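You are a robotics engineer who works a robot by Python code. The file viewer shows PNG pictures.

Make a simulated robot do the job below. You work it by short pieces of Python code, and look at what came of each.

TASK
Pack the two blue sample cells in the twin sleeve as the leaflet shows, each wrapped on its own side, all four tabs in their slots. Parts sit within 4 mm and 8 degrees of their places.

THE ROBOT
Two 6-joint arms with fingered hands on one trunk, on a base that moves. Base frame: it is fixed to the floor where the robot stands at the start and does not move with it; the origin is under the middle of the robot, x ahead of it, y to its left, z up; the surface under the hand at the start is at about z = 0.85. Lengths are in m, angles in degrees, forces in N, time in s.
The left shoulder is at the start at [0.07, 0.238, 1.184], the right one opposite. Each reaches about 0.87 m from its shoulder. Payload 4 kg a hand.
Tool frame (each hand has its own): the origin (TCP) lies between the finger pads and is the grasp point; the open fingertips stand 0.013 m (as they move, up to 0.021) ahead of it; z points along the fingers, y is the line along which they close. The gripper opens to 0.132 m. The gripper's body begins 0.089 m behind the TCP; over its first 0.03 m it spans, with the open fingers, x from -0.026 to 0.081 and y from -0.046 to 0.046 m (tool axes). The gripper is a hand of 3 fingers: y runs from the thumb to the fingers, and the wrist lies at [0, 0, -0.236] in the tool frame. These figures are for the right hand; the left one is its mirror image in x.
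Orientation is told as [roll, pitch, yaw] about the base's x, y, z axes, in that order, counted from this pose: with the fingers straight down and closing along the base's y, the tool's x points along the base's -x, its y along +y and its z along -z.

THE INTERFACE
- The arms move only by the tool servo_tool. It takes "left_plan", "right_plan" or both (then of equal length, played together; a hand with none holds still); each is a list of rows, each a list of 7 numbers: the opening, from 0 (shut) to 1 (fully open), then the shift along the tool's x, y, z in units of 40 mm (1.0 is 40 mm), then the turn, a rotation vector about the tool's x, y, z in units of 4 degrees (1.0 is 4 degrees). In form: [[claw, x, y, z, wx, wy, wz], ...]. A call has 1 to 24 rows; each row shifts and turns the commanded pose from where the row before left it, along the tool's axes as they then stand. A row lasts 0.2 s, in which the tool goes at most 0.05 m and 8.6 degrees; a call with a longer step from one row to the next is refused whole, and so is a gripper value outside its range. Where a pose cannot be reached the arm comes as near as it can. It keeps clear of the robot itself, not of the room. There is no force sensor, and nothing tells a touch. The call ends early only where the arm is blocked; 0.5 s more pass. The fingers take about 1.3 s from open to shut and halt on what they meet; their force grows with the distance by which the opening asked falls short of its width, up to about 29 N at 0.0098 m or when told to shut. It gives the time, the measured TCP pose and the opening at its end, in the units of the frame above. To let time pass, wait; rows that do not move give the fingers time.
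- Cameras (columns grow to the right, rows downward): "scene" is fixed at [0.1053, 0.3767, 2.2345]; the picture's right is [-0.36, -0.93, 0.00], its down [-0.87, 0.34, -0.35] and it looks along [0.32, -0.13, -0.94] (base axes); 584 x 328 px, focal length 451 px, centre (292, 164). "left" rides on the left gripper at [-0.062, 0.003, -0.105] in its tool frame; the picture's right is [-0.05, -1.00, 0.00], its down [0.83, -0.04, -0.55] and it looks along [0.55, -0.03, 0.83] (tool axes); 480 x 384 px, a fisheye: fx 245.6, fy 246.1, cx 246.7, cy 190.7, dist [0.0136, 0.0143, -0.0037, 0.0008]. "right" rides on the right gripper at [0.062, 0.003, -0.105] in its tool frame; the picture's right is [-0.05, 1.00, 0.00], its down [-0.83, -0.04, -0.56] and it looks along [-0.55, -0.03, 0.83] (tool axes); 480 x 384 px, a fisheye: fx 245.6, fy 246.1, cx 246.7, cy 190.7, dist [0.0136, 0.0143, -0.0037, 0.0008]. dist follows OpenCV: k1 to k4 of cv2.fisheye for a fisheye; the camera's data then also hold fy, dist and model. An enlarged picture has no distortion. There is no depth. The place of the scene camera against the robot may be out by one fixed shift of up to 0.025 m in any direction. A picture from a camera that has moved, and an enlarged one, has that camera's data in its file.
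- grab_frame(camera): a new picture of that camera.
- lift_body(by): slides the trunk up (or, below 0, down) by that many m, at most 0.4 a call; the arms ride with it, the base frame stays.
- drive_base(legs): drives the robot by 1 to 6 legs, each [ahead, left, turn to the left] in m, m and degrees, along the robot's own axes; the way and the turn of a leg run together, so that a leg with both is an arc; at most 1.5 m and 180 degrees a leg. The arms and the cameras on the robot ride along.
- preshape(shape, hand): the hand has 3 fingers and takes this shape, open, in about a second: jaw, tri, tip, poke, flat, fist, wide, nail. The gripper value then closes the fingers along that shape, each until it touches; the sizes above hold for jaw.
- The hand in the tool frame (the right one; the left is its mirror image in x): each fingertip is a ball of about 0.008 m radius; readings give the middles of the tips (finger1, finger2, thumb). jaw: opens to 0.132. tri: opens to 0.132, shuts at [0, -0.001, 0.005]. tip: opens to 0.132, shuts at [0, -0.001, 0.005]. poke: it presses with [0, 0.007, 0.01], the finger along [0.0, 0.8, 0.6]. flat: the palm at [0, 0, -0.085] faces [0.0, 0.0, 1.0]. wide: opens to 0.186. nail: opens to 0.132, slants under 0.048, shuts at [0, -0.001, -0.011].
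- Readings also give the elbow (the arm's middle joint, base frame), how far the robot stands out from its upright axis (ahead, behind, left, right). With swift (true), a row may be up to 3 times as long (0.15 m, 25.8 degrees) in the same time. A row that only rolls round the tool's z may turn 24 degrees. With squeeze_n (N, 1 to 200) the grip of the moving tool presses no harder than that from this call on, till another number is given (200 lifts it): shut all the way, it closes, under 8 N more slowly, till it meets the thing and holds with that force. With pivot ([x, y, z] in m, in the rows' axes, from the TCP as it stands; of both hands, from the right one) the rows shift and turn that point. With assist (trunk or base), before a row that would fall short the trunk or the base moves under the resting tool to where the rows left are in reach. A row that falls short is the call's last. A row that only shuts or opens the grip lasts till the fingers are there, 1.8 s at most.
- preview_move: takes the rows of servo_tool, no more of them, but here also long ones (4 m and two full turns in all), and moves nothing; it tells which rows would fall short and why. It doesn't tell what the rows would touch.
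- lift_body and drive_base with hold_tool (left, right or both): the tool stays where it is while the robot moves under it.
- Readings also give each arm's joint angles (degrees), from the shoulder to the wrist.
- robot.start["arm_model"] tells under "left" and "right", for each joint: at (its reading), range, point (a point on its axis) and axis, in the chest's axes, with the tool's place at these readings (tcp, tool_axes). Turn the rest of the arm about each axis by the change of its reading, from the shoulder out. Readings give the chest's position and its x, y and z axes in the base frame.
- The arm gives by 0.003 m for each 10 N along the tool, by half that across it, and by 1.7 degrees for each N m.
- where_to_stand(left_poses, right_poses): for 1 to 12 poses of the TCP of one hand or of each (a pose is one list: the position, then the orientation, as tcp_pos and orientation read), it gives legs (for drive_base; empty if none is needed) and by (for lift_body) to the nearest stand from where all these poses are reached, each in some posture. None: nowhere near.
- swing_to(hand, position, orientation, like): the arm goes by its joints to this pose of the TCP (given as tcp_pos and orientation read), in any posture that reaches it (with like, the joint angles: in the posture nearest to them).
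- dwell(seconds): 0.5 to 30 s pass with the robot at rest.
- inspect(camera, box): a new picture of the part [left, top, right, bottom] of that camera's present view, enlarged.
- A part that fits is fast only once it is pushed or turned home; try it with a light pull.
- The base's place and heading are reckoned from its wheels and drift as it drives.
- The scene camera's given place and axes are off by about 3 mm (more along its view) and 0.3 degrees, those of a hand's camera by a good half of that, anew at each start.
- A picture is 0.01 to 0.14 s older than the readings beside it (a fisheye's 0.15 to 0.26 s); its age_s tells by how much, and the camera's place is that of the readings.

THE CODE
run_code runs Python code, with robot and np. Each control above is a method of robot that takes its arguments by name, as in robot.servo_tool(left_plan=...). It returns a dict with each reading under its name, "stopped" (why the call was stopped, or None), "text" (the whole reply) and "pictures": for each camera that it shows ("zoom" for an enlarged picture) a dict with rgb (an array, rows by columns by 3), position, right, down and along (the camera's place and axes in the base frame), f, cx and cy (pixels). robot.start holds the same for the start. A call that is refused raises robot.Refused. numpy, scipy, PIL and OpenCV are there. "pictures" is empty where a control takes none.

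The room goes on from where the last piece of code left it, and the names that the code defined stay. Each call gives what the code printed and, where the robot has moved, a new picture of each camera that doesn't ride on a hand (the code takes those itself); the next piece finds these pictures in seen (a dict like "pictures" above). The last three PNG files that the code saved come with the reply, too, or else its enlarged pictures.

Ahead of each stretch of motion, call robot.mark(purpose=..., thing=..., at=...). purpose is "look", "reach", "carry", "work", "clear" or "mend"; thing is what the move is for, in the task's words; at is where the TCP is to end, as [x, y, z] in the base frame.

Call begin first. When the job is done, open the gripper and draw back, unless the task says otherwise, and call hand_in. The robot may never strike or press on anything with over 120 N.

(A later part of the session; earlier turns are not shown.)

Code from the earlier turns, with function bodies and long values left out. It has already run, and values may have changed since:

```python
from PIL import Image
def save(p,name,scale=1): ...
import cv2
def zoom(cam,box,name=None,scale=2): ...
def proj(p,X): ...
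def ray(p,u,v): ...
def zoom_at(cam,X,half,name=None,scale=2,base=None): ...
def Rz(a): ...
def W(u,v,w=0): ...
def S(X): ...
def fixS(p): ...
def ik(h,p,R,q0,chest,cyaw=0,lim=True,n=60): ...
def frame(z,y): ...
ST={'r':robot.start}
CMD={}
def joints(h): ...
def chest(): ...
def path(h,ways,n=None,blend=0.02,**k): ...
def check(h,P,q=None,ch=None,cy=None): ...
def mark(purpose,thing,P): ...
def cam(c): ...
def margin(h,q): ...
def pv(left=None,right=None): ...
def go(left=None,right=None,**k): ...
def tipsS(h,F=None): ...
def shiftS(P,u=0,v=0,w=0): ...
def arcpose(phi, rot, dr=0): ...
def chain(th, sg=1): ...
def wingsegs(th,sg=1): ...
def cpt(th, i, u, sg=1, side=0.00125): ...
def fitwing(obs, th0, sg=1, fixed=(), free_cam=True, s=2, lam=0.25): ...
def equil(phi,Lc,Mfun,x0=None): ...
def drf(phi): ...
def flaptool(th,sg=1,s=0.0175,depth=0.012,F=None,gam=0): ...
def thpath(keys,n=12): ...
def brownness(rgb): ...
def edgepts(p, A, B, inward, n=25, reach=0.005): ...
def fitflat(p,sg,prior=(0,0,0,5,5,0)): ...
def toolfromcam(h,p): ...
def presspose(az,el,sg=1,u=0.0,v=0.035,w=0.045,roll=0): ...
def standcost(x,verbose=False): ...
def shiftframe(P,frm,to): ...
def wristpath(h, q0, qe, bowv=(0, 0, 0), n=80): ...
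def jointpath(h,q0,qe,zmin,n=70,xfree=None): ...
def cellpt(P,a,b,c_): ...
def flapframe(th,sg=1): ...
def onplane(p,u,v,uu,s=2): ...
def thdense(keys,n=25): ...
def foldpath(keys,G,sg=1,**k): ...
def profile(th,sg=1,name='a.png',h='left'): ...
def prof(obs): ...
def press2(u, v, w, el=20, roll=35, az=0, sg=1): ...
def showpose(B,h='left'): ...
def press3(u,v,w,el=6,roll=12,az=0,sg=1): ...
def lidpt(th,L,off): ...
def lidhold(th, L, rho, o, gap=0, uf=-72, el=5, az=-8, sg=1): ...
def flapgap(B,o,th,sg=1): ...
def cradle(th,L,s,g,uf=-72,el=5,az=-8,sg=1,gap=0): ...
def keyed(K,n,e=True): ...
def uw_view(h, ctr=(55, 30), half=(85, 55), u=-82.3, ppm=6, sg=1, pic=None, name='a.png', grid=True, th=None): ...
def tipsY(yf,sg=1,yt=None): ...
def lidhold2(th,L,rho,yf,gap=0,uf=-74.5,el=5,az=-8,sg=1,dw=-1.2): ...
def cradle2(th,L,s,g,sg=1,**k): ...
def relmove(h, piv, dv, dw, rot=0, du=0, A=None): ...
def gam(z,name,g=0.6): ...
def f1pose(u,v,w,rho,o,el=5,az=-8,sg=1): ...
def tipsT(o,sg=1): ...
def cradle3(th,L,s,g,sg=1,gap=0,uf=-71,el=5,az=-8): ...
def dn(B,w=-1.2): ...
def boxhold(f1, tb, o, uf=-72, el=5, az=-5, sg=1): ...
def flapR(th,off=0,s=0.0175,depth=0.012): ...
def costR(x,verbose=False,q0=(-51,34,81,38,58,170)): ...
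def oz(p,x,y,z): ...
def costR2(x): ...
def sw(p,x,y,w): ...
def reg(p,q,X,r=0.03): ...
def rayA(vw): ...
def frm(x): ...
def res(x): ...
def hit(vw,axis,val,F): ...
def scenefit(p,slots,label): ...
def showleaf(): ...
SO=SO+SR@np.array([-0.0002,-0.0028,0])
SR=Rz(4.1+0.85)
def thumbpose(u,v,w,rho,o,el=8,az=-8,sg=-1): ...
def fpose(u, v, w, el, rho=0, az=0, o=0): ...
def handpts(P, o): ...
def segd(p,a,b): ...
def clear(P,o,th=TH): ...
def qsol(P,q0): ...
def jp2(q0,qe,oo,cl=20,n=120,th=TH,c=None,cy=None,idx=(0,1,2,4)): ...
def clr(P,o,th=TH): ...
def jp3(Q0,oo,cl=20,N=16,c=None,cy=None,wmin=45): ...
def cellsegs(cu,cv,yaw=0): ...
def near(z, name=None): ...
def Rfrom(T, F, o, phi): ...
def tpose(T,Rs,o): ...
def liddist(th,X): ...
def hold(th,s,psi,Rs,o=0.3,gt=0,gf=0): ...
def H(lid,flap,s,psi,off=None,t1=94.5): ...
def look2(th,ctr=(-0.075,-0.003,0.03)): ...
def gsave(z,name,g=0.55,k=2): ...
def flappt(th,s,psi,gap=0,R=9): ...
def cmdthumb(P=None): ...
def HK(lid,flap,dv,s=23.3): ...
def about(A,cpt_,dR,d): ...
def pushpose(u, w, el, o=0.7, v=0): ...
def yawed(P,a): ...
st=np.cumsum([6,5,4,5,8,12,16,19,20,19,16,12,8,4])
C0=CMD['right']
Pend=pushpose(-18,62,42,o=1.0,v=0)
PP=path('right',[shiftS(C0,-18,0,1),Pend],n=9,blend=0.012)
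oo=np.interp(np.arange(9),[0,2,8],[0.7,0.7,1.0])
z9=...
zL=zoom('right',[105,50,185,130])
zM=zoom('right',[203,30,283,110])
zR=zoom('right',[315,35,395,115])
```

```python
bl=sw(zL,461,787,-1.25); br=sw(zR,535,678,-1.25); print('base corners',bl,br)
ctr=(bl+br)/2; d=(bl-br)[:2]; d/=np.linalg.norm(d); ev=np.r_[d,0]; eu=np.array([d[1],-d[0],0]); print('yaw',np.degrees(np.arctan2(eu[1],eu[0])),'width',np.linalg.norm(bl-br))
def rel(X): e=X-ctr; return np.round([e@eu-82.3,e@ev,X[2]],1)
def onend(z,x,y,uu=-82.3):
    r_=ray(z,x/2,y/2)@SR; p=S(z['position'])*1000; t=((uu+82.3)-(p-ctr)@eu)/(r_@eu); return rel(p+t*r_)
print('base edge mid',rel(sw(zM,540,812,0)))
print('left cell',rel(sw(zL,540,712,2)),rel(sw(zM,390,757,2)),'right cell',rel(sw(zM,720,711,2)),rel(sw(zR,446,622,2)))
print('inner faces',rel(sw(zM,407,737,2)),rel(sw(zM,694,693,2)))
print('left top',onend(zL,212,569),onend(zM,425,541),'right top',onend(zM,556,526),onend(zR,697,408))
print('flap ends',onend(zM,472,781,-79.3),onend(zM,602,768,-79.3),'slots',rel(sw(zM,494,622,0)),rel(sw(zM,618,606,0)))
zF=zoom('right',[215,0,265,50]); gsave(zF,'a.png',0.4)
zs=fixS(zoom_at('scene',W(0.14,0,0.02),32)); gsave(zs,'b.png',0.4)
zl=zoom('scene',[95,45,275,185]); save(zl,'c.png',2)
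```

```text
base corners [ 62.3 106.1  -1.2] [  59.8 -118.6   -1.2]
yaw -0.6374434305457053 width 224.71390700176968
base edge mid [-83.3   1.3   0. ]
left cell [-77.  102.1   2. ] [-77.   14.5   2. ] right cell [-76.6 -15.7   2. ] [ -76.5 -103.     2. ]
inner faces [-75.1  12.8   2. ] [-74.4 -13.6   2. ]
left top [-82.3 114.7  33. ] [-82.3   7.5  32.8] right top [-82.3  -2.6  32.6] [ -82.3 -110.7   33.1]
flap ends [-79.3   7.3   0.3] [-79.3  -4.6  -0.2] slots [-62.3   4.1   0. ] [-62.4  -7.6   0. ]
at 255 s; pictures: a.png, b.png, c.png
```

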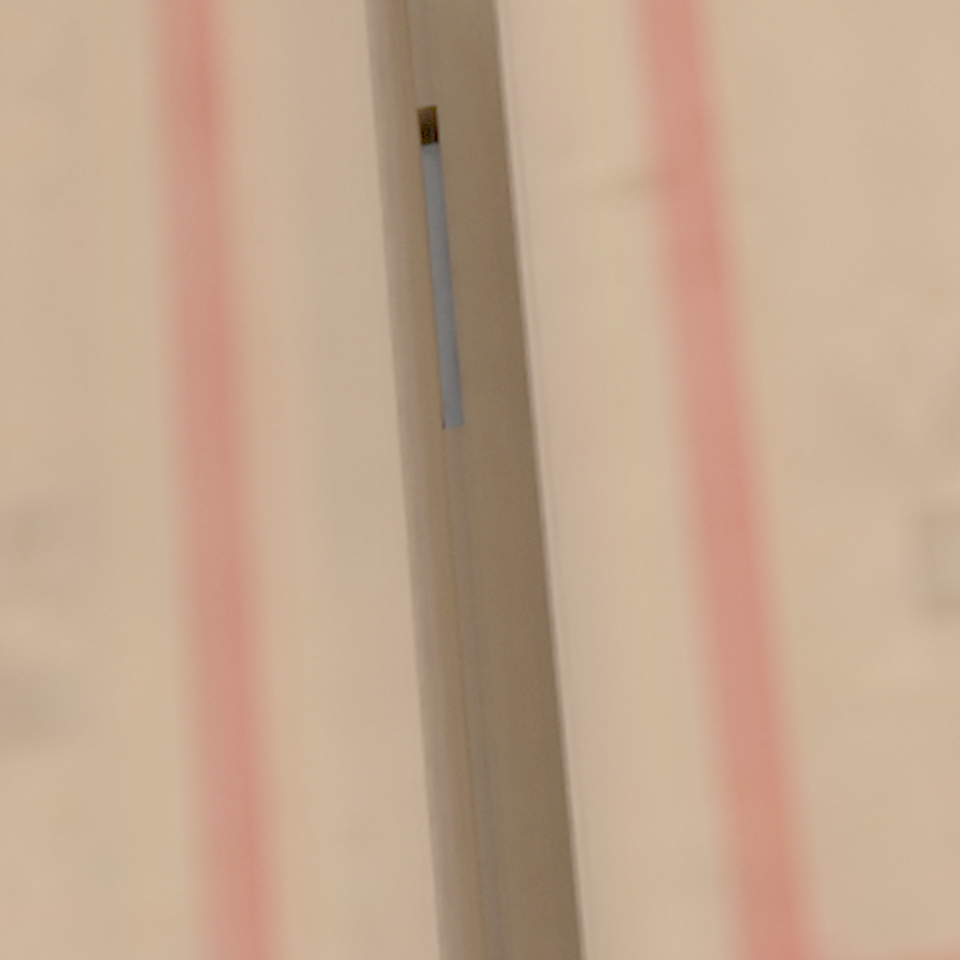

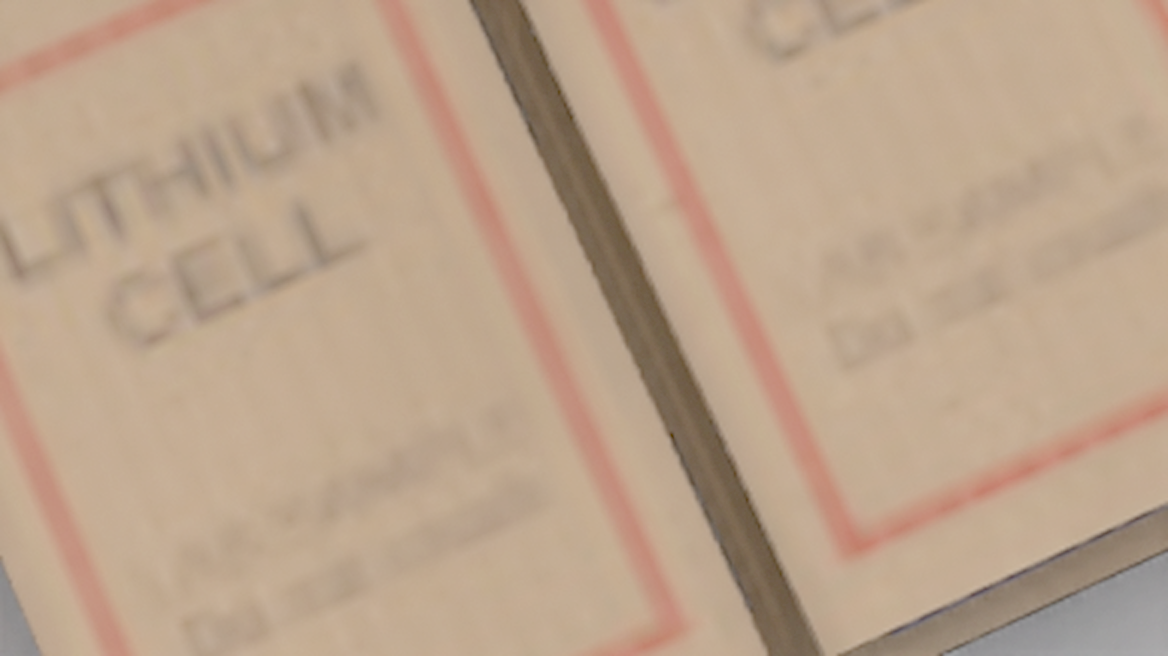

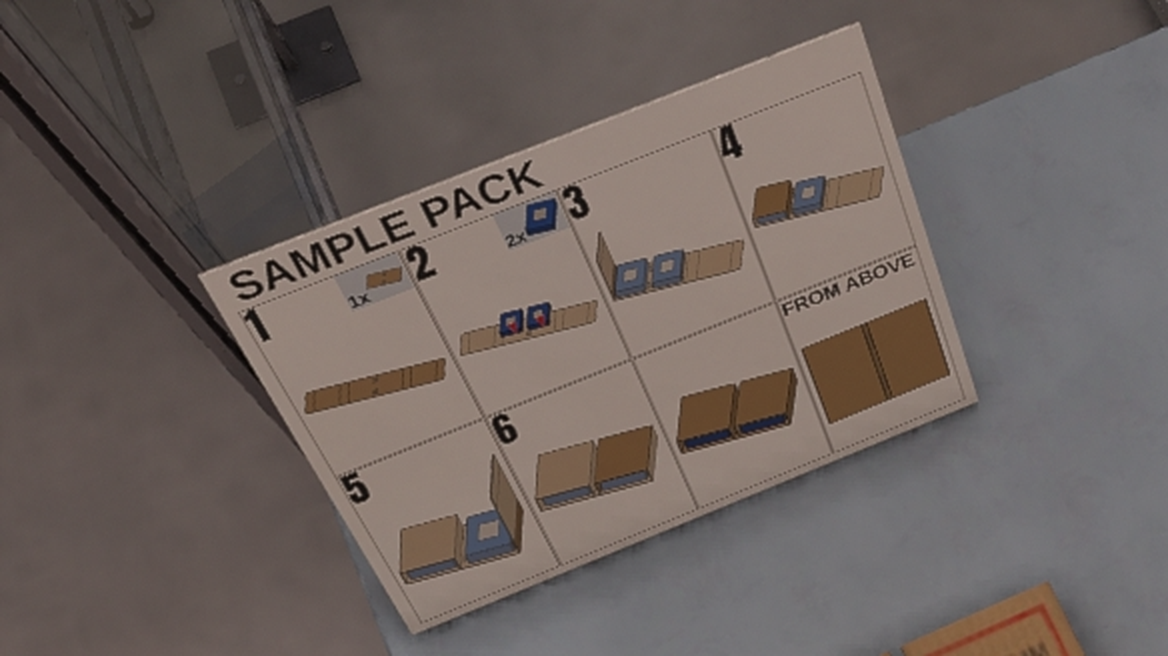

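```python
from scipy.ndimage import map_coordinates
def prof(z,v,us,w=0,hw=4):
    vv=np.linspace(v-hw,v+hw,41); U,V=np.meshgrid(us,vv,indexing='ij')
    X=ctr+(U+82.3)[...,None]*eu+V[...,None]*ev; X[...,2]=w
    uv=proj(z,SO+X.reshape(-1,3)/1000@SR.T)-0.5
    return np.stack([map_coordinates(z['rgb'][...,k].astype(float),[uv[:,1],uv[:,0]],order=1).reshape(U.shape) for k in range(3)],-1)
us=np.arange(-66,-88,-0.05); ims=[]
Cc=S(zM['position'])*1000; cu=(Cc-ctr)@eu-82.3; print('camera u,w',cu,Cc[2])
for v in (92,58,24,-24,-58,-92):
    z=zoom_at('right',SO+SR@(ctr+5*eu+v*ev)/1000,22); I=prof(z,v,us,hw=7); ims.append(cv2.resize((255*(I/255)**0.45).astype(np.uint8),(150,len(us))))
    m=I.mean(1); b=m[:,2]-m[:,0]; thr=(b[:20].mean()+b[(us<-77)&(us>-80)].mean())/2; i=np.argmax(b<thr)
    sd=I[...,0].std(1)/m[:,0]; lum=m[:,0]; j0=np.argmax(us<-79.5); top=lum[j0-10:j0].mean(); j=j0+np.argmax(np.abs(I[j0:,:,0]-top).mean(1)>0.16*top)
    ucell=us[i]+2*(cu-us[i])/Cc[2]
    print(v,'blue ends',round(us[i],2),'-> face at',round(ucell,2),'base edge',round(us[j],2),'gap',round(ucell-us[j],2))
im=np.hstack(ims)
for a in range(-66,-88,-2): y=int((-66-a)/0.05); cv2.line(im,(0,y),(10,y),(255,255,0)); cv2.putText(im,str(a),(12,y+4),0,0.4,(255,255,0))
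Image.fromarray(im).save('a.png')
```

```text
camera u,w -214.554601133677 177.69999999999996
92 blue ends -75.55 -> face at -77.11 base edge -81.55 gap 4.44
58 blue ends -75.5 -> face at -77.07 base edge -82.35 gap 5.28
24 blue ends -75.5 -> face at -77.07 base edge -82.0 gap 4.93
-24 blue ends -75.15 -> face at -76.72 base edge -82.35 gap 5.63
-58 blue ends -75.05 -> face at -76.62 base edge -82.75 gap 6.13
-92 blue ends -74.9 -> face at -76.47 base edge -81.55 gap 5.08
at 255 s; pictures: a.png
```

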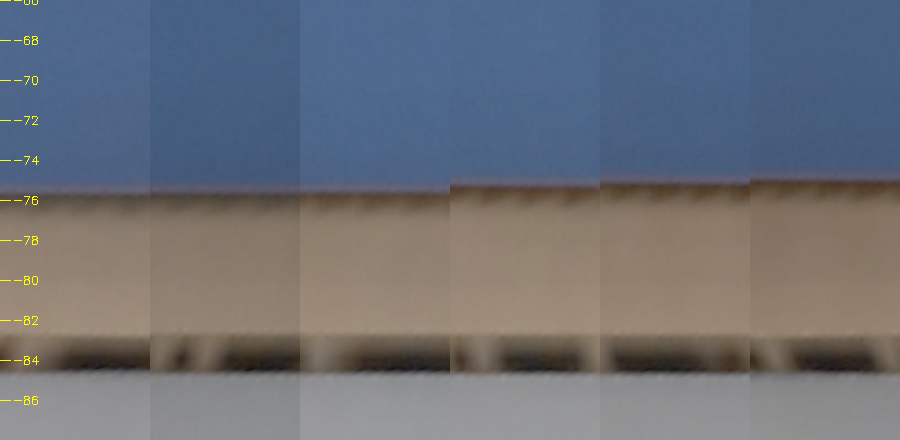

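```python
us=np.arange(-66,-92,-0.05); ims=[]
for v in (80,35,-35,-80):
    z=fixS(zoom_at('scene',SO+SR@(ctr+5*eu+v*ev)/1000,12)); I=prof(z,v,us,hw=12); ims.append(cv2.resize((255*(I/255)**0.45).astype(np.uint8),(200,len(us))))
    m=I.mean(1); print(v,np.round(m[::10,0]).astype(int).tolist()); print('  b-r',np.round((m[:,2]-m[:,0])[::10]).astype(int).tolist())
Cs=S(z['position'])*1000; print('scene camera u,w',(Cs-ctr)@eu-82.3,Cs[2])
im=np.hstack(ims)
for a in range(-66,-92,-2): y=int((-66-a)/0.05); cv2.line(im,(0,y),(10,y),(255,255,0)); cv2.putText(im,str(a),(12,y+4),0,0.4,(255,255,0))
Image.fromarray(im).save('a.png')
us=np.arange(-40,-88,-0.06); ims=[]
for v in (80,35,-35,-80):
    z=zoom_at('right',SO+SR@(ctr+20*eu+v*ev)/1000,26); I=prof(z,v,us,hw=7); ims.append(cv2.resize((255*(I/255)**0.6).astype(np.uint8),(200,len(us))))
im=np.hstack(ims)
for a in range(-40,-88,-2): y=int((-40-a)/0.06); cv2.line(im,(0,y),(10,y),(255,255,0)); cv2.putText(im,str(a),(12,y+4),0,0.4,(255,255,0))
Image.fromarray(im).save('b.png')
```

```text
80 [131, 132, 132, 131, 131, 131, 131, 131, 132, 132, 132, 132, 132, 131, 131, 131, 134, 113, 43, 29, 33, 53, 56, 57, 61, 64, 65, 67, 69, 73, 76, 79, 62, 35, 60, 63, 64, 66, 67, 69, 69, 70, 72, 73, 74, 75, 76, 77, 79, 80, 81, 82]
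  b-r [-67, -67, -67, -66, -66, -66, -65, -66, -66, -66, -66, -65, -65, -64, -63, -62, -64, -53, -18, 15, 10, -19, -26, -26, -27, -28, -28, -29, -30, -31, -32, -33, -27, -10, 1, 2, 2, 2, 3, 3, 3, 3, 3, 3, 4, 4, 4, 4, 4, 4, 4, 4]
35 [131, 131, 132, 132, 131, 131, 131, 131, 131, 131, 131, 131, 131, 131, 130, 130, 131, 134, 90, 36, 28, 42, 56, 55, 57, 60, 61, 63, 63, 66, 71, 73, 75, 44, 37, 61, 61, 64, 65, 66, 67, 68, 70, 72, 73, 74, 75, 76, 78, 79, 79, 80]
  b-r [-66, -66, -67, -67, -66, -66, -65, -65, -65, -65, -65, -65, -65, -64, -64, -63, -63, -63, -44, -4, 20, -3, -25, -26, -27, -28, -28, -29, -29, -30, -32, -33, -33, -21, -3, 2, 2, 2, 3, 3, 3, 3, 3, 3, 3, 3, 3, 3, 3, 3, 3, 3]
-35 [133, 134, 134, 134, 134, 133, 133, 132, 133, 133, 134, 134, 134, 134, 134, 134, 134, 133, 137, 115, 45, 32, 53, 56, 57, 61, 64, 66, 67, 69, 74, 78, 80, 81, 49, 36, 61, 61, 63, 65, 67, 67, 68, 70, 73, 74, 75, 76, 77, 78, 79, 80]
  b-r [-67, -67, -68, -68, -68, -67, -67, -66, -66, -66, -66, -67, -67, -66, -66, -65, -64, -64, -65, -54, -15, 3, -21, -28, -28, -30, -31, -32, -32, -33, -35, -37, -38, -37, -24, -4, 1, 1, 1, 1, 1, 1, 1, 1, 1, 1, 1, 1, 1, 1, 1, 1]
-80 [133, 133, 133, 132, 132, 132, 132, 133, 133, 133, 133, 133, 133, 134, 134, 135, 136, 136, 137, 138, 89, 34, 50, 58, 59, 61, 65, 66, 67, 69, 72, 77, 79, 81, 77, 37, 48, 62, 62, 64, 67, 68, 69, 70, 73, 75, 77, 78, 79, 80, 81, 82]
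  b-r [-67, -67, -67, -67, -67, -67, -66, -66, -66, -66, -66, -65, -65, -65, -66, -66, -67, -67, -68, -66, -42, -9, -17, -30, -30, -31, -33, -34, -34, -35, -37, -39, -40, -41, -38, -18, -2, 0, 0, -1, -1, -1, -1, -1, -2, -2, -2, -2, -2, -2, -2, -2]
scene camera u,w -360.65454262172 1375.8754102555242
at 255 s; pictures: a.png, b.png
```

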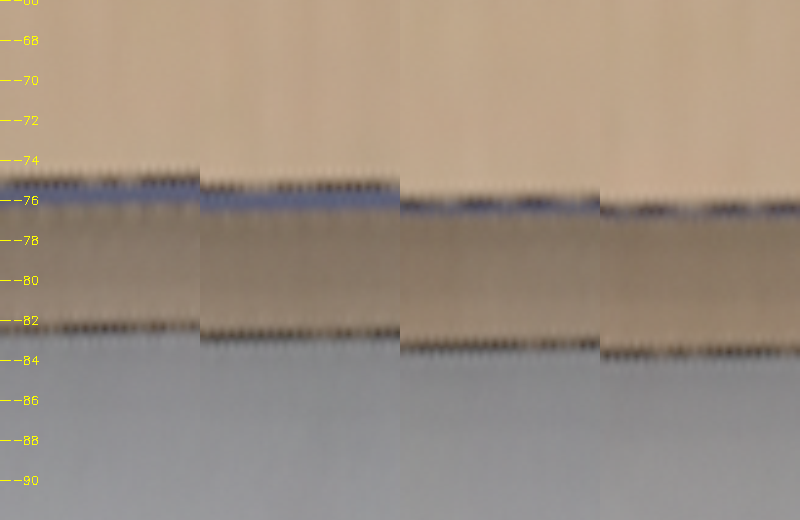

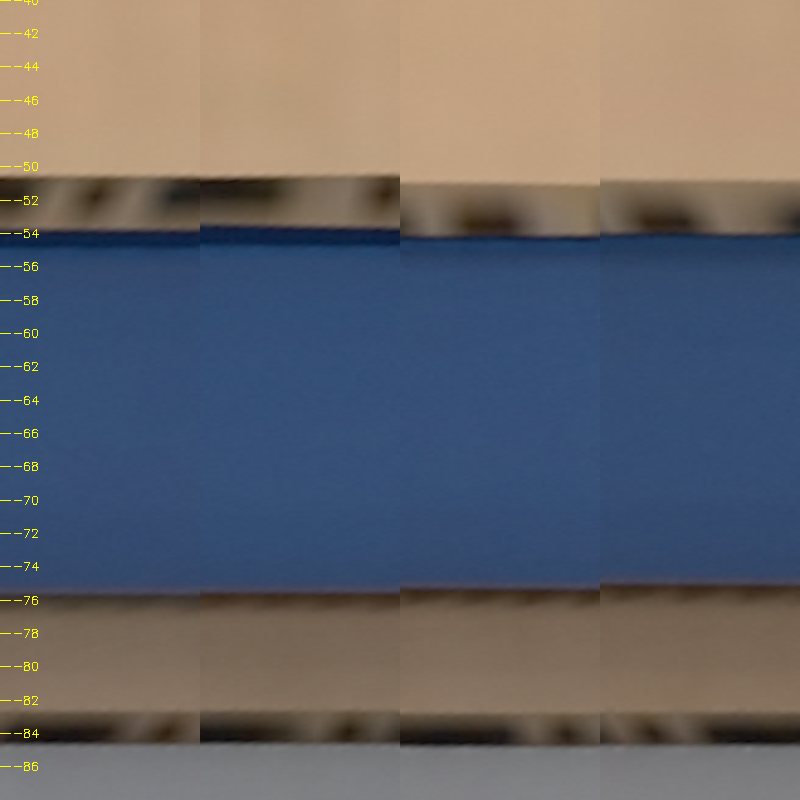

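```python
def nudge(u,v,w,el=27,roll=33,az=3):
    e=np.radians(el); R0=frame(np.array([np.cos(e),0,-np.sin(e)]),np.array([0,-1.,0])); Rs_=Rz(az)@R0@Rz(-roll)
    return tpose([u,v,w],Rs_,1.0)
c,cy=chest()
for P in (nudge(48,52,16),nudge(60,52,16),nudge(40,-20,16),nudge(60,-72,16)):
    q,e=ik('right',*P,joints('right'),c,cy,lim=False)
    print(np.round(q),round(margin('right',q)),np.round([S(P[0]+P[1]@t)*1000 for t in tipsT(1.0,-1)]).tolist(),'cam',np.round(S(P[0]+P[1]@np.array([.062,.003,-.105]))*1000),'min w',round(min(c_[2]-r_ for c_,r_ in handpts(P,1.0)),1))
PP=path('right',[nudge(22,58,30,el=31,roll=26),nudge(50,52,16)],n=8,blend=0.015)+[nudge(u,52,16) for u in (54,57,59.3)]
for P in PP: print(np.round([S(P[0]+P[1]@t)*1000 for t in tipsT(1.0,-1)]).tolist())
Q=check('right',PP); pv(right=PP)
```

```text
[-13.   5. 110. -13. -35.  76.] 14 [[96.0, -64.0, 97.0], [88.0, -77.0, 79.0], [48.0, 52.0, 16.0]] cam [ -5.  18. 149.] min w 7.0
[-11.   5. 108. -12. -35.  76.] 15 [[108.0, -64.0, 97.0], [100.0, -77.0, 79.0], [60.0, 52.0, 16.0]] cam [  7.  18. 149.] min w 7.0
[-19.  22. 111.  -8. -32.  90.] 17 [[88.0, -136.0, 97.0], [80.0, -149.0, 79.0], [40.0, -20.0, 16.0]] cam [-13. -54. 149.] min w 7.0
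[-18.  33. 106.  -4. -28.  98.] 19 [[108.0, -188.0, 97.0], [100.0, -201.0, 79.0], [60.0, -72.0, 16.0]] cam [   7. -106.  149.] min w 7.0
[[-22.0, -75.0, 63.0], [-37.0, -73.0, 45.0], [-25.0, 74.0, 61.0]]
[[-5.0, -75.0, 69.0], [-20.0, -76.0, 50.0], [-17.0, 73.0, 55.0]]
[[15.0, -74.0, 76.0], [0.0, -78.0, 57.0], [-8.0, 70.0, 49.0]]
[[34.0, -73.0, 82.0], [21.0, -79.0, 63.0], [2.0, 67.0, 42.0]]
[[53.0, -71.0, 89.0], [41.0, -80.0, 70.0], [12.0, 63.0, 36.0]]
[[72.0, -68.0, 95.0], [62.0, -79.0, 76.0], [26.0, 57.0, 28.0]]
[[93.0, -65.0, 96.0], [84.0, -78.0, 78.0], [45.0, 53.0, 19.0]]
[[98.0, -64.0, 97.0], [90.0, -77.0, 79.0], [50.0, 52.0, 16.0]]
[[102.0, -64.0, 97.0], [94.0, -77.0, 79.0], [54.0, 52.0, 16.0]]
[[105.0, -64.0, 97.0], [97.0, -77.0, 79.0], [57.0, 52.0, 16.0]]
[[108.0, -64.0, 97.0], [99.0, -77.0, 79.0], [59.0, 52.0, 16.0]]
right n 11 min margin 4 at 0 [-23.  -5. 127. -13. -56. 104.] end [-11.   5. 108. -12. -35.  76.] max dq 5.0 err 0.0000
right every row is in reach
at 255 s; pictures: scene
```

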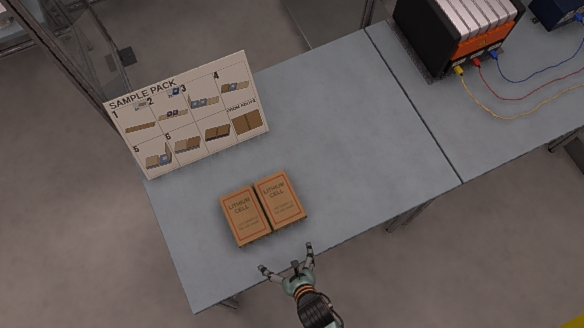

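```python
def gaps(vs,name='a.png'):
    us=np.arange(-62,-90,-0.05); ims=[]; p=cam('right'); Cc=S(p['position'])*1000; cu=(Cc-ctr)@eu-82.3
    for v in vs:
        z=zoom_at('right',SO+SR@(ctr+5*eu+v*ev)/1000,24); I=prof(z,v,us,hw=7); ims.append(cv2.resize((255*(I/255)**0.45).astype(np.uint8),(180,len(us))))
    im=np.hstack(ims)
    for a in range(-62,-90,-2): y=int((-62-a)/0.05); cv2.line(im,(0,y),(10,y),(255,255,0)); cv2.putText(im,str(a),(12,y+4),0,0.4,(255,255,0))
    Image.fromarray(im).save(name); print('parallax per mm of height',round((-75-cu)/Cc[2],2)); return p
mark('mend','left cell',PP[-1]); r=go(right=PP)
print(np.round(tipsS('right'),1).tolist())
p=gaps((92,30,-24,-58,-92)); save(p,'b.png',2)
z10=fixS(zoom_at('scene',W(0.14,0,0.02),66)); print(reg(z9,z10,(0.17,0.06,0.035)))
```

```text
t 257.3 stopped: None chest [-0.2196, 0.4431, 1.3274]
  right [0.401  0.3268 0.9074] [46.7, 48.3, -117.2] w 0.1315 err mm [0.3 0.1 0.4] deg [ 0.   0.1 -0. ] q [-12.   5. 109. -12. -35.  76.]
[[107.7, -63.2, 97.2], [99.8, -77.4, 78.8], [58.9, 52.1, 16.4]]
parallax per mm of height 0.41
(array([ 0.08, -0.01]), 0.0, 0.985)
at 257 s; pictures: scene, a.png, b.png
```

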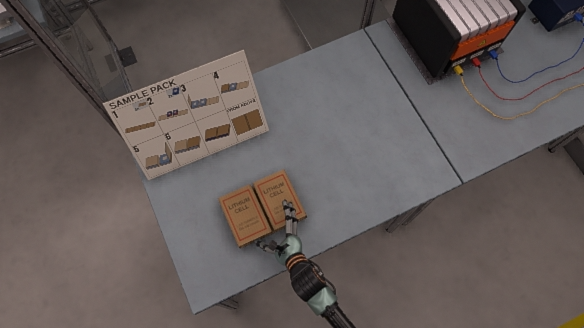

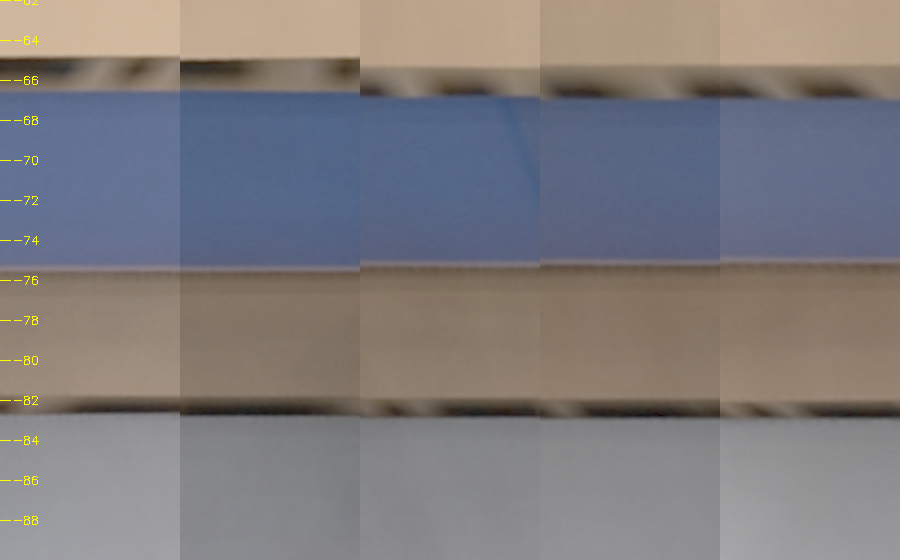

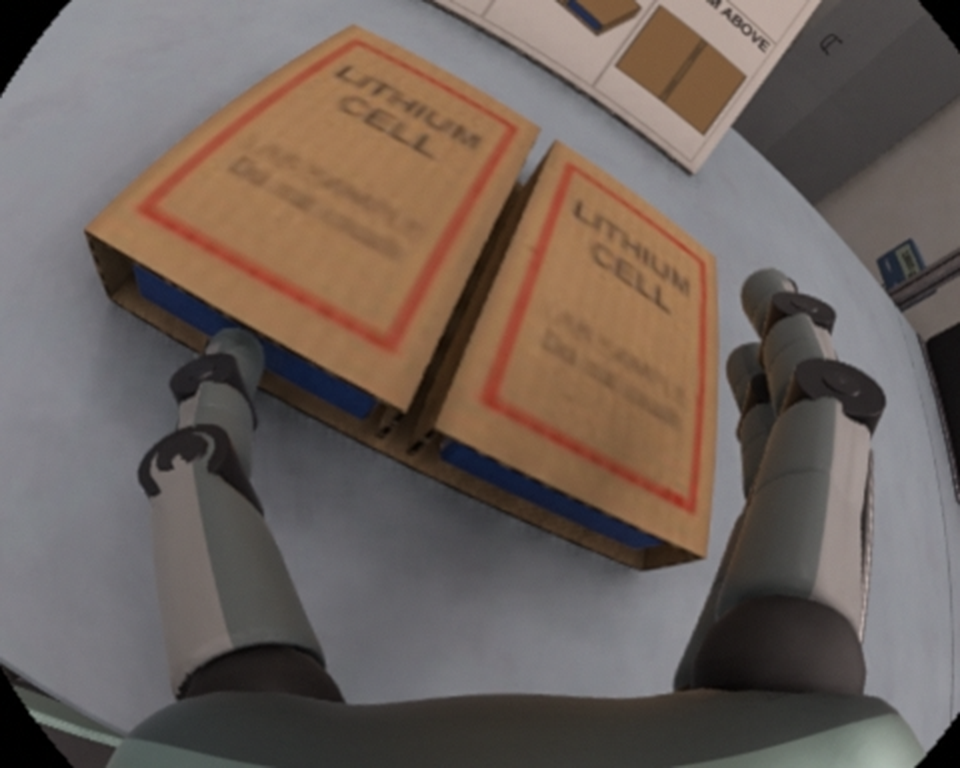

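```python
r=go(right=[nudge(u,52,16) for u in (60.7,62,62.6)])
print(np.round(tipsS('right'),1).tolist(),ST['r']['right_fingertips'])
p=gaps((92,30,-24,-58,-92))
z10=fixS(zoom_at('scene',W(0.14,0,0.02),66)); print(reg(z9,z10,(0.17,0.06,0.035)))
z=zoom_at('right',W(0.062,0.052,0.014),35); gsave(z,'b.png')
```

```text
t 258.1 stopped: None chest [-0.22, 0.4429, 1.3274]
  right [0.4017 0.3275 0.9088] [46.6, 48.1, -116.9] w 0.1316 err mm [-2.3  0.5  1.8] deg [-0.1  0.3  0.3] q [-12.   6. 108. -11. -36.  76.]
[[109.0, -62.3, 98.7], [101.1, -76.6, 80.3], [59.8, 54.3, 16.7]] [[0.0124, 0.0738, 0.0047], [-0.0122, 0.0743, 0.0054], [0.0002, -0.0765, 0.0046]]
parallax per mm of height 0.4
(array([ 0.11, -0.01]), -0.03, 0.973)
at 258 s; pictures: scene, a.png, b.png
```

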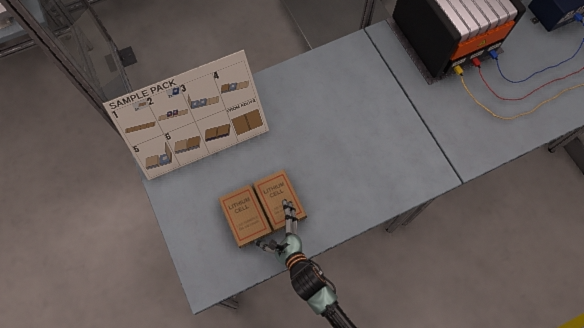

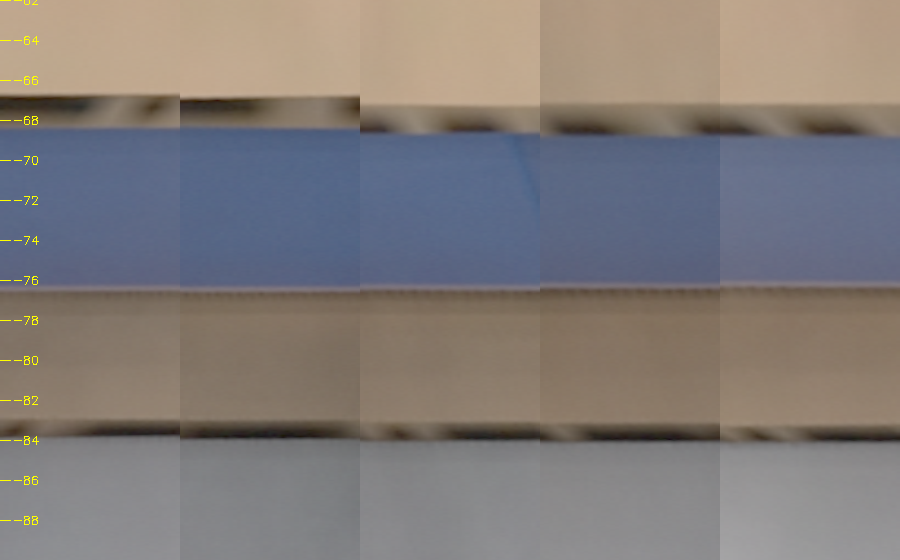

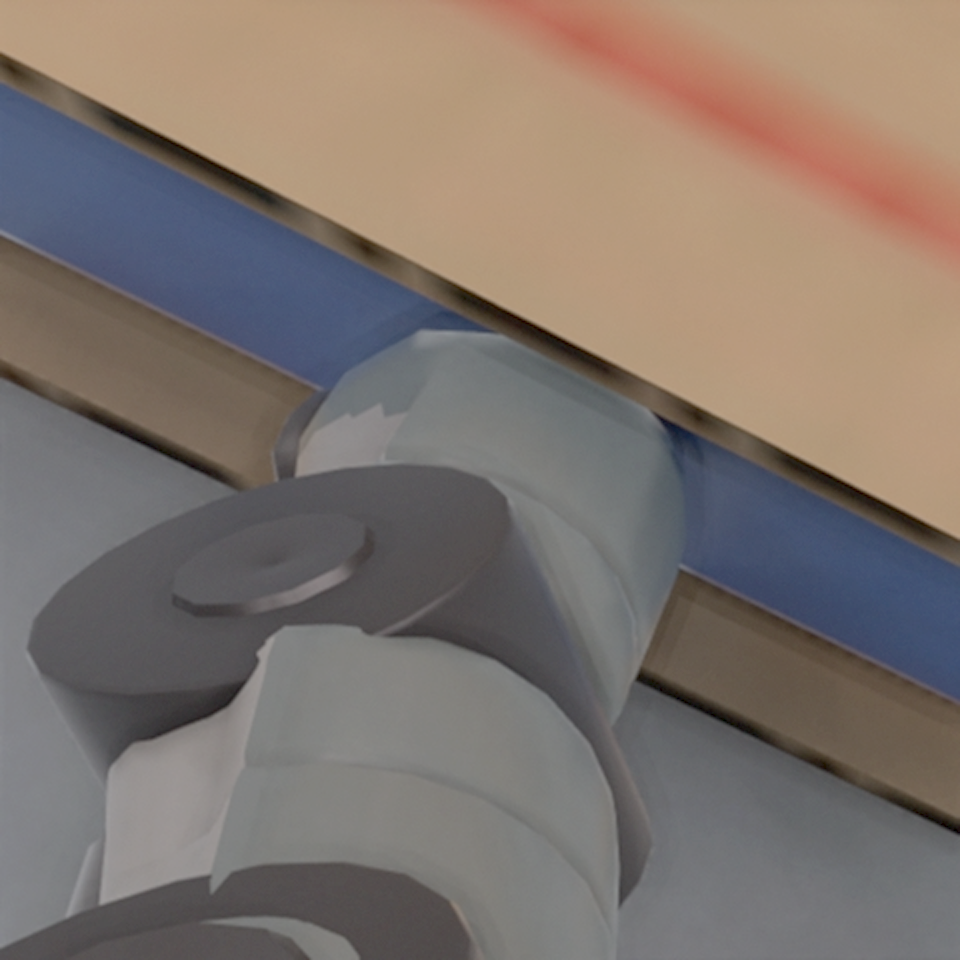

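```python
r=go(right=[nudge(u,52,16) for u in (63.8,64.8,65.3)])
print(np.round(tipsS('right'),1).tolist(),ST['r']['right_fingertips'])
p=gaps((92,30,-24,-58,-92))
z10=fixS(zoom_at('scene',W(0.14,0,0.02),66)); print(reg(z9,z10,(0.17,0.06,0.035)))
```

```text
t 259.2 stopped: None chest [-0.2204, 0.4432, 1.3274]
  right [0.4038 0.3279 0.9069] [46.4, 48.2, -116.9] w 0.1318 err mm [-2.9  0.7 -0.1] deg [0.  0.4 0.5] q [-11.   6. 108. -11. -36.  76.]
[[111.3, -62.1, 96.6], [103.4, -76.4, 78.2], [63.1, 53.3, 15.7]] [[0.0124, 0.0738, 0.0047], [-0.0122, 0.0743, 0.0054], [0.0005, -0.0747, 0.0055]]
parallax per mm of height 0.38
(array([ 0.14, -0.02]), -0.03, 0.96)
at 259 s; pictures: scene, a.png
```

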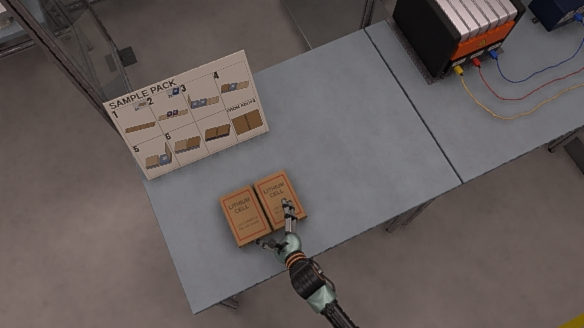

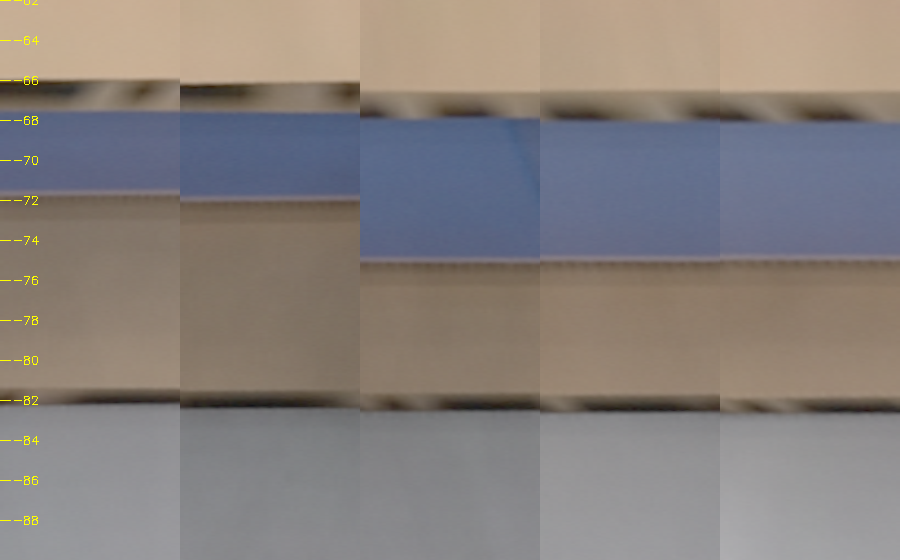

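```python
PP=path('right',[nudge(42,48,17),nudge(38,-20,18),nudge(40,-96,17),nudge(53,-99,16)],n=10,blend=0.008)+[nudge(u,v,16) for u,v in ((57,-98.5),(60,-97.3),(62,-96.4),(63.0,-96))]
for P in PP: print(np.round(S(P[0]+P[1]@tipsT(1.0,-1)[2])*1000,1).tolist(),end=' ')
Q=check('right',PP)
```

```text
[61.6, 51.4, 16.2] [46.6, 48.2, 16.8] [40.8, 27.4, 17.3] [39.4, 4.3, 17.6] [38.2, -18.9, 17.9] [38.6, -42.0, 17.7] [39.2, -65.2, 17.4] [39.8, -88.0, 17.1] [49.3, -98.2, 16.3] [53.0, -99.0, 16.0] [57.0, -98.5, 16.0] [60.0, -97.3, 16.0] [62.0, -96.4, 16.0] [63.0, -96.0, 16.0] right n 14 min margin 15 at 0 [-11.   5. 107. -12. -35.  76.] end [-19.  38. 104.  -3. -26. 102.] max dq 6.0 err 0.0000
at 259 s; pictures: none, as the robot has not moved
```

```python
if pv(right=PP):
    mark('mend','right cell',PP[-1]); r=go(right=PP)
    print(np.round(tipsS('right'),1).tolist())
    p=gaps((58,30,-24,-50,-68)); save(p,'b.png',2)
    z10=fixS(zoom_at('scene',W(0.14,0,0.02),66)); print(reg(z9,z10,(0.17,0.06,0.035)))
```

```text
right every row is in reach
t 262.6 stopped: None chest [-0.2202, 0.4427, 1.3268]
  right [0.4152 0.1783 0.9076] [46.4, 48.2, -117.0] w 0.1318 err mm [-2.  -1.3  0.6] deg [0.  0.4 0.4] q [-20.  39. 105.  -3. -26. 103.]
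[[109.6, -212.2, 97.3], [101.7, -226.5, 78.9], [59.8, -95.5, 15.5]]
parallax per mm of height 0.4
(array([0.07, 0.04]), 0.04, 0.983)
at 263 s; pictures: scene, a.png, b.png
```

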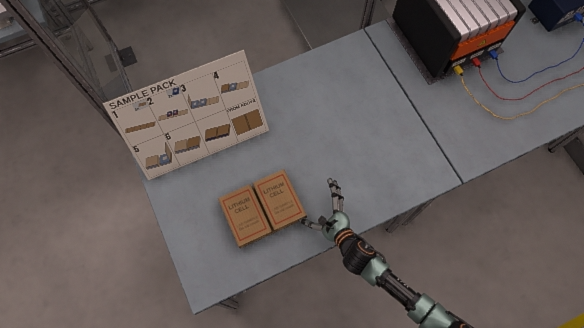

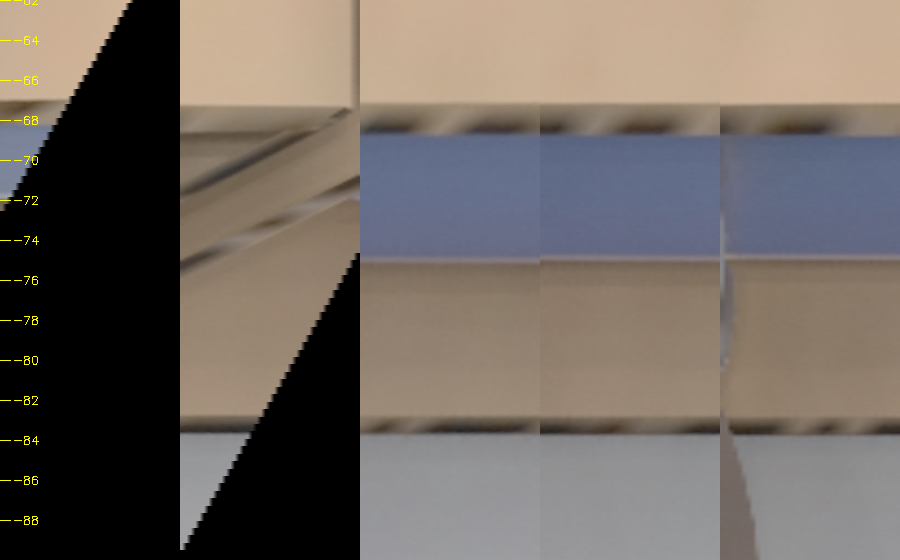

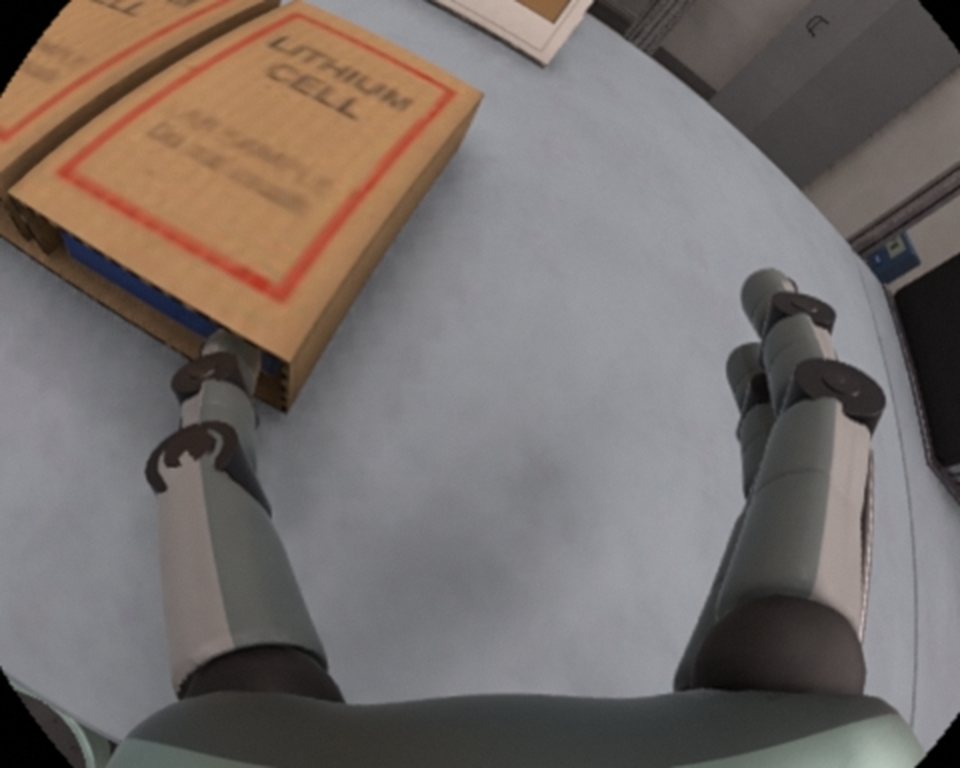

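```python
r=go(right=[nudge(63.7,-95.6,16),nudge(64.2,-95.3,16)])
Pend=pushpose(-35,72,36,o=1.0,v=-25)
PP=path('right',[nudge(36,-93,19),Pend],n=10,blend=0.012)
for P in PP: print(np.round([S(P[0]+P[1]@t)*1000 for t in tipsT(1.0,-1)]).tolist())
Q=check('right',PP)
if pv(right=PP):
    mark('clear','twin sleeve',PP[-1]); r=go(right=PP)
    p=gaps((92,58,24,-24,-58,-92)); save(p,'b.png',2)
    z10=fixS(zoom_at('scene',W(0.14,0,0.02),66)); print(reg(z9,z10,(0.17,0.06,0.035)),reg(z9,z10,(0.17,-0.06,0.035)))
    zM=zoom_at('right',W(0.07,-0.006,0.015),32); gsave(zM,'c.png',0.45)
```

```text
t 263.4 stopped: None chest [-0.2198, 0.4426, 1.3268]
  right [0.4158 0.1797 0.9054] [46.6, 48.1, -117.0] w 0.1318 err mm [-2.5 -0.7 -1.6] deg [-0.1  0.3  0.2] q [-20.  39. 105.  -3. -26. 103.]
[[107.0, -211.0, 97.0], [99.0, -224.0, 79.0], [59.0, -95.0, 17.0]]
[[87.0, -208.0, 99.0], [78.0, -221.0, 81.0], [39.0, -92.0, 19.0]]
[[67.0, -194.0, 96.0], [57.0, -206.0, 77.0], [23.0, -70.0, 26.0]]
[[48.0, -180.0, 92.0], [38.0, -189.0, 73.0], [11.0, -48.0, 34.0]]
[[30.0, -164.0, 88.0], [18.0, -171.0, 69.0], [-1.0, -26.0, 42.0]]
[[11.0, -148.0, 84.0], [-1.0, -153.0, 64.0], [-12.0, -5.0, 50.0]]
[[-8.0, -132.0, 80.0], [-21.0, -134.0, 60.0], [-24.0, 15.0, 58.0]]
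[[-27.0, -114.0, 76.0], [-41.0, -115.0, 56.0], [-35.0, 34.0, 66.0]]
[[-40.0, -102.0, 73.0], [-54.0, -101.0, 53.0], [-42.0, 46.0, 71.0]]
[[-43.0, -99.0, 72.0], [-57.0, -98.0, 53.0], [-44.0, 49.0, 72.0]]
right n 10 min margin 7 at 9 [-31.   1. 131. -14. -47. 112.] end [-31.   1. 131. -14. -47. 112.] max dq 7.0 err 0.0000
right every row is in reach
t 265.7 stopped: None chest [-0.2191, 0.444, 1.3278]
  right [0.2734 0.3022 0.924 ] [-5.7, 53.9, 177.5] w 0.131 err mm [-1.1  1.7  1.2] deg [-0.2 -0.  -0.2] q [-32.   1. 131. -14. -47. 112.]
parallax per mm of height 0.91
(array([0.04, 0.01]), 0.04, 0.994) (array([ 0.04, -0.  ]), -0.01, 0.994)
at 266 s; pictures: scene, a.png, b.png, c.png
```

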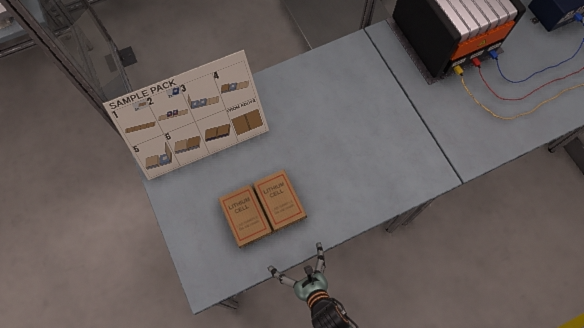

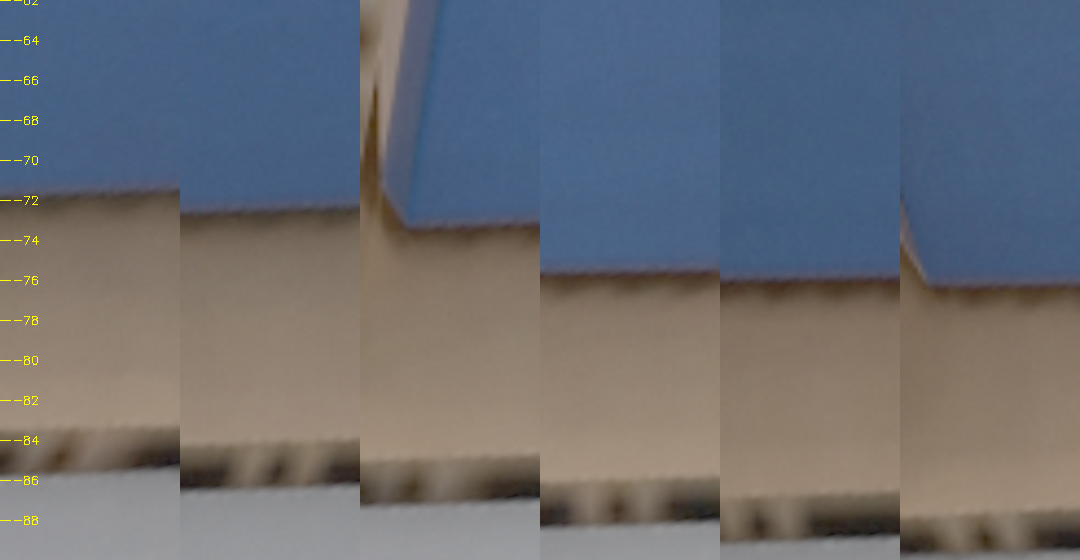

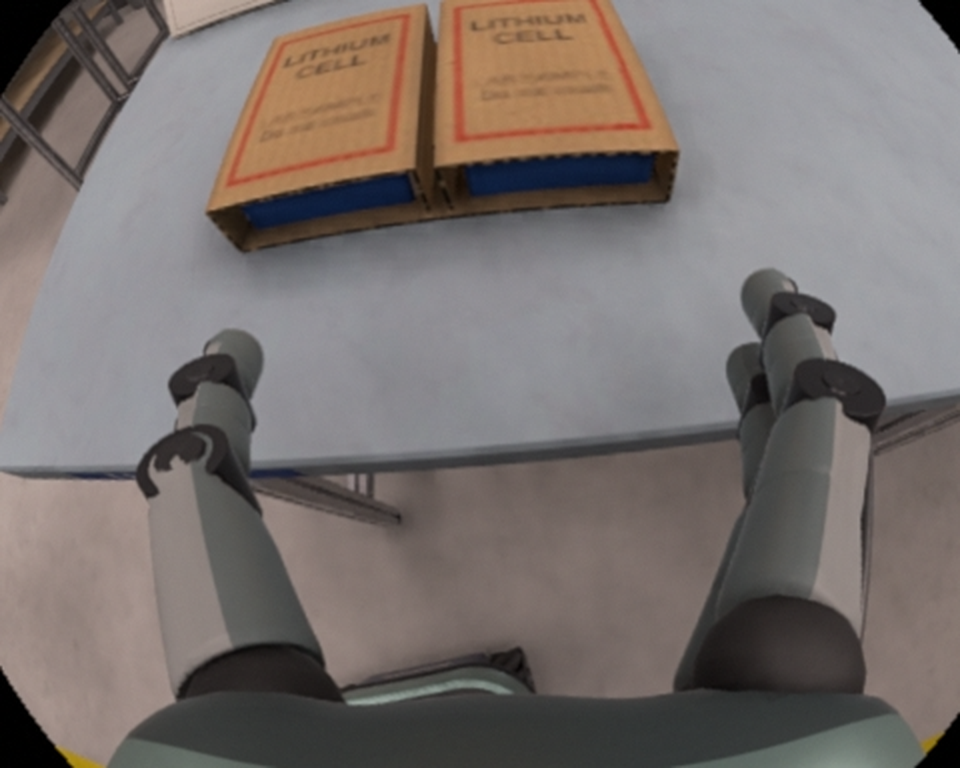

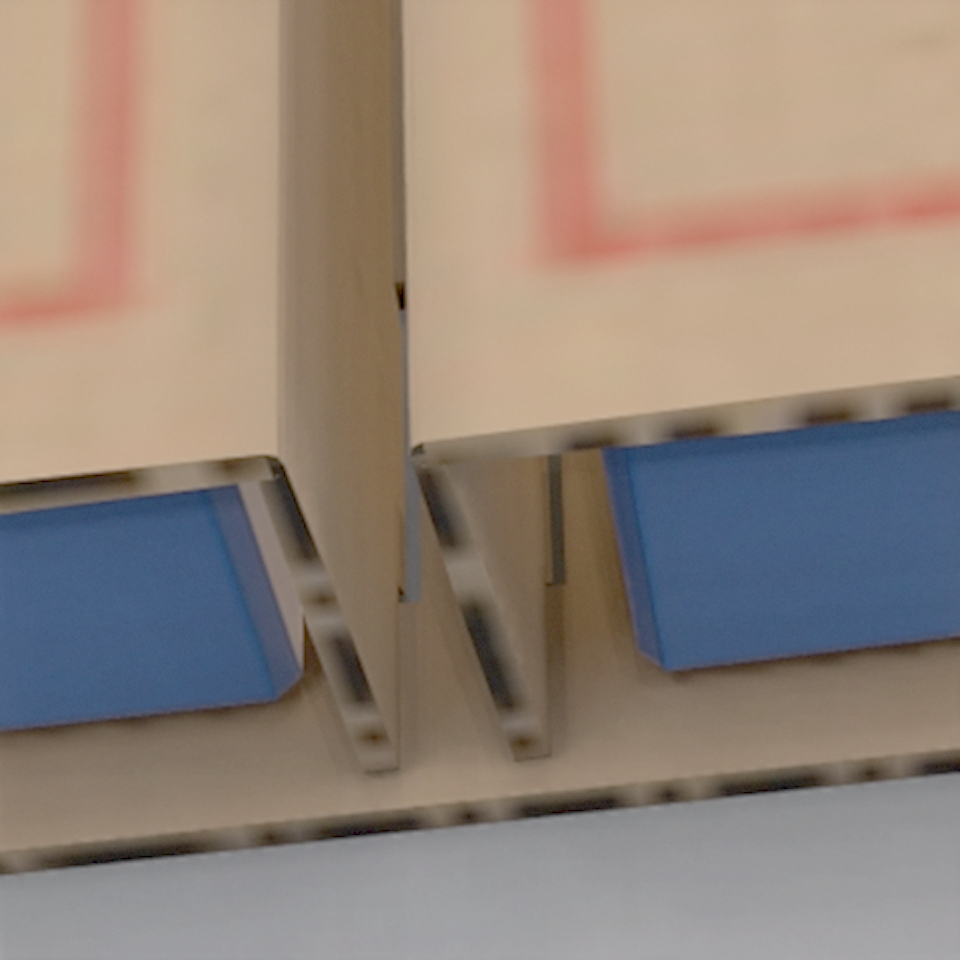

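```python
sl=sw(zM,419,600,0); sr=sw(zM,565,583,0); v0=((sl[1]-3.5)+(sr[1]+8.2))/2
print('slots',sl,sr,'centre',v0)
a=sw(zM,272,700,2.2); b=sw(zM,665,668,2.2); print('cell centres v',a[1]-v0+43.5,b[1]-v0-43.5)
zF=zoom_at('right',W(0.215,-0.006,0.035),22); gsave(zF,'a.png',0.5)
zs=fixS(zoom_at('scene',W(0.145,0,0.02),72)); save(zs,'b.png',2); save(cam('scene'),'c.png',2)
```

```text
slots [78.2  2.6  0. ] [77.8 -9.   0. ] centre -0.8500000000000003
cell centres v 58.25 -59.15
at 266 s; pictures: a.png, b.png, c.png
```

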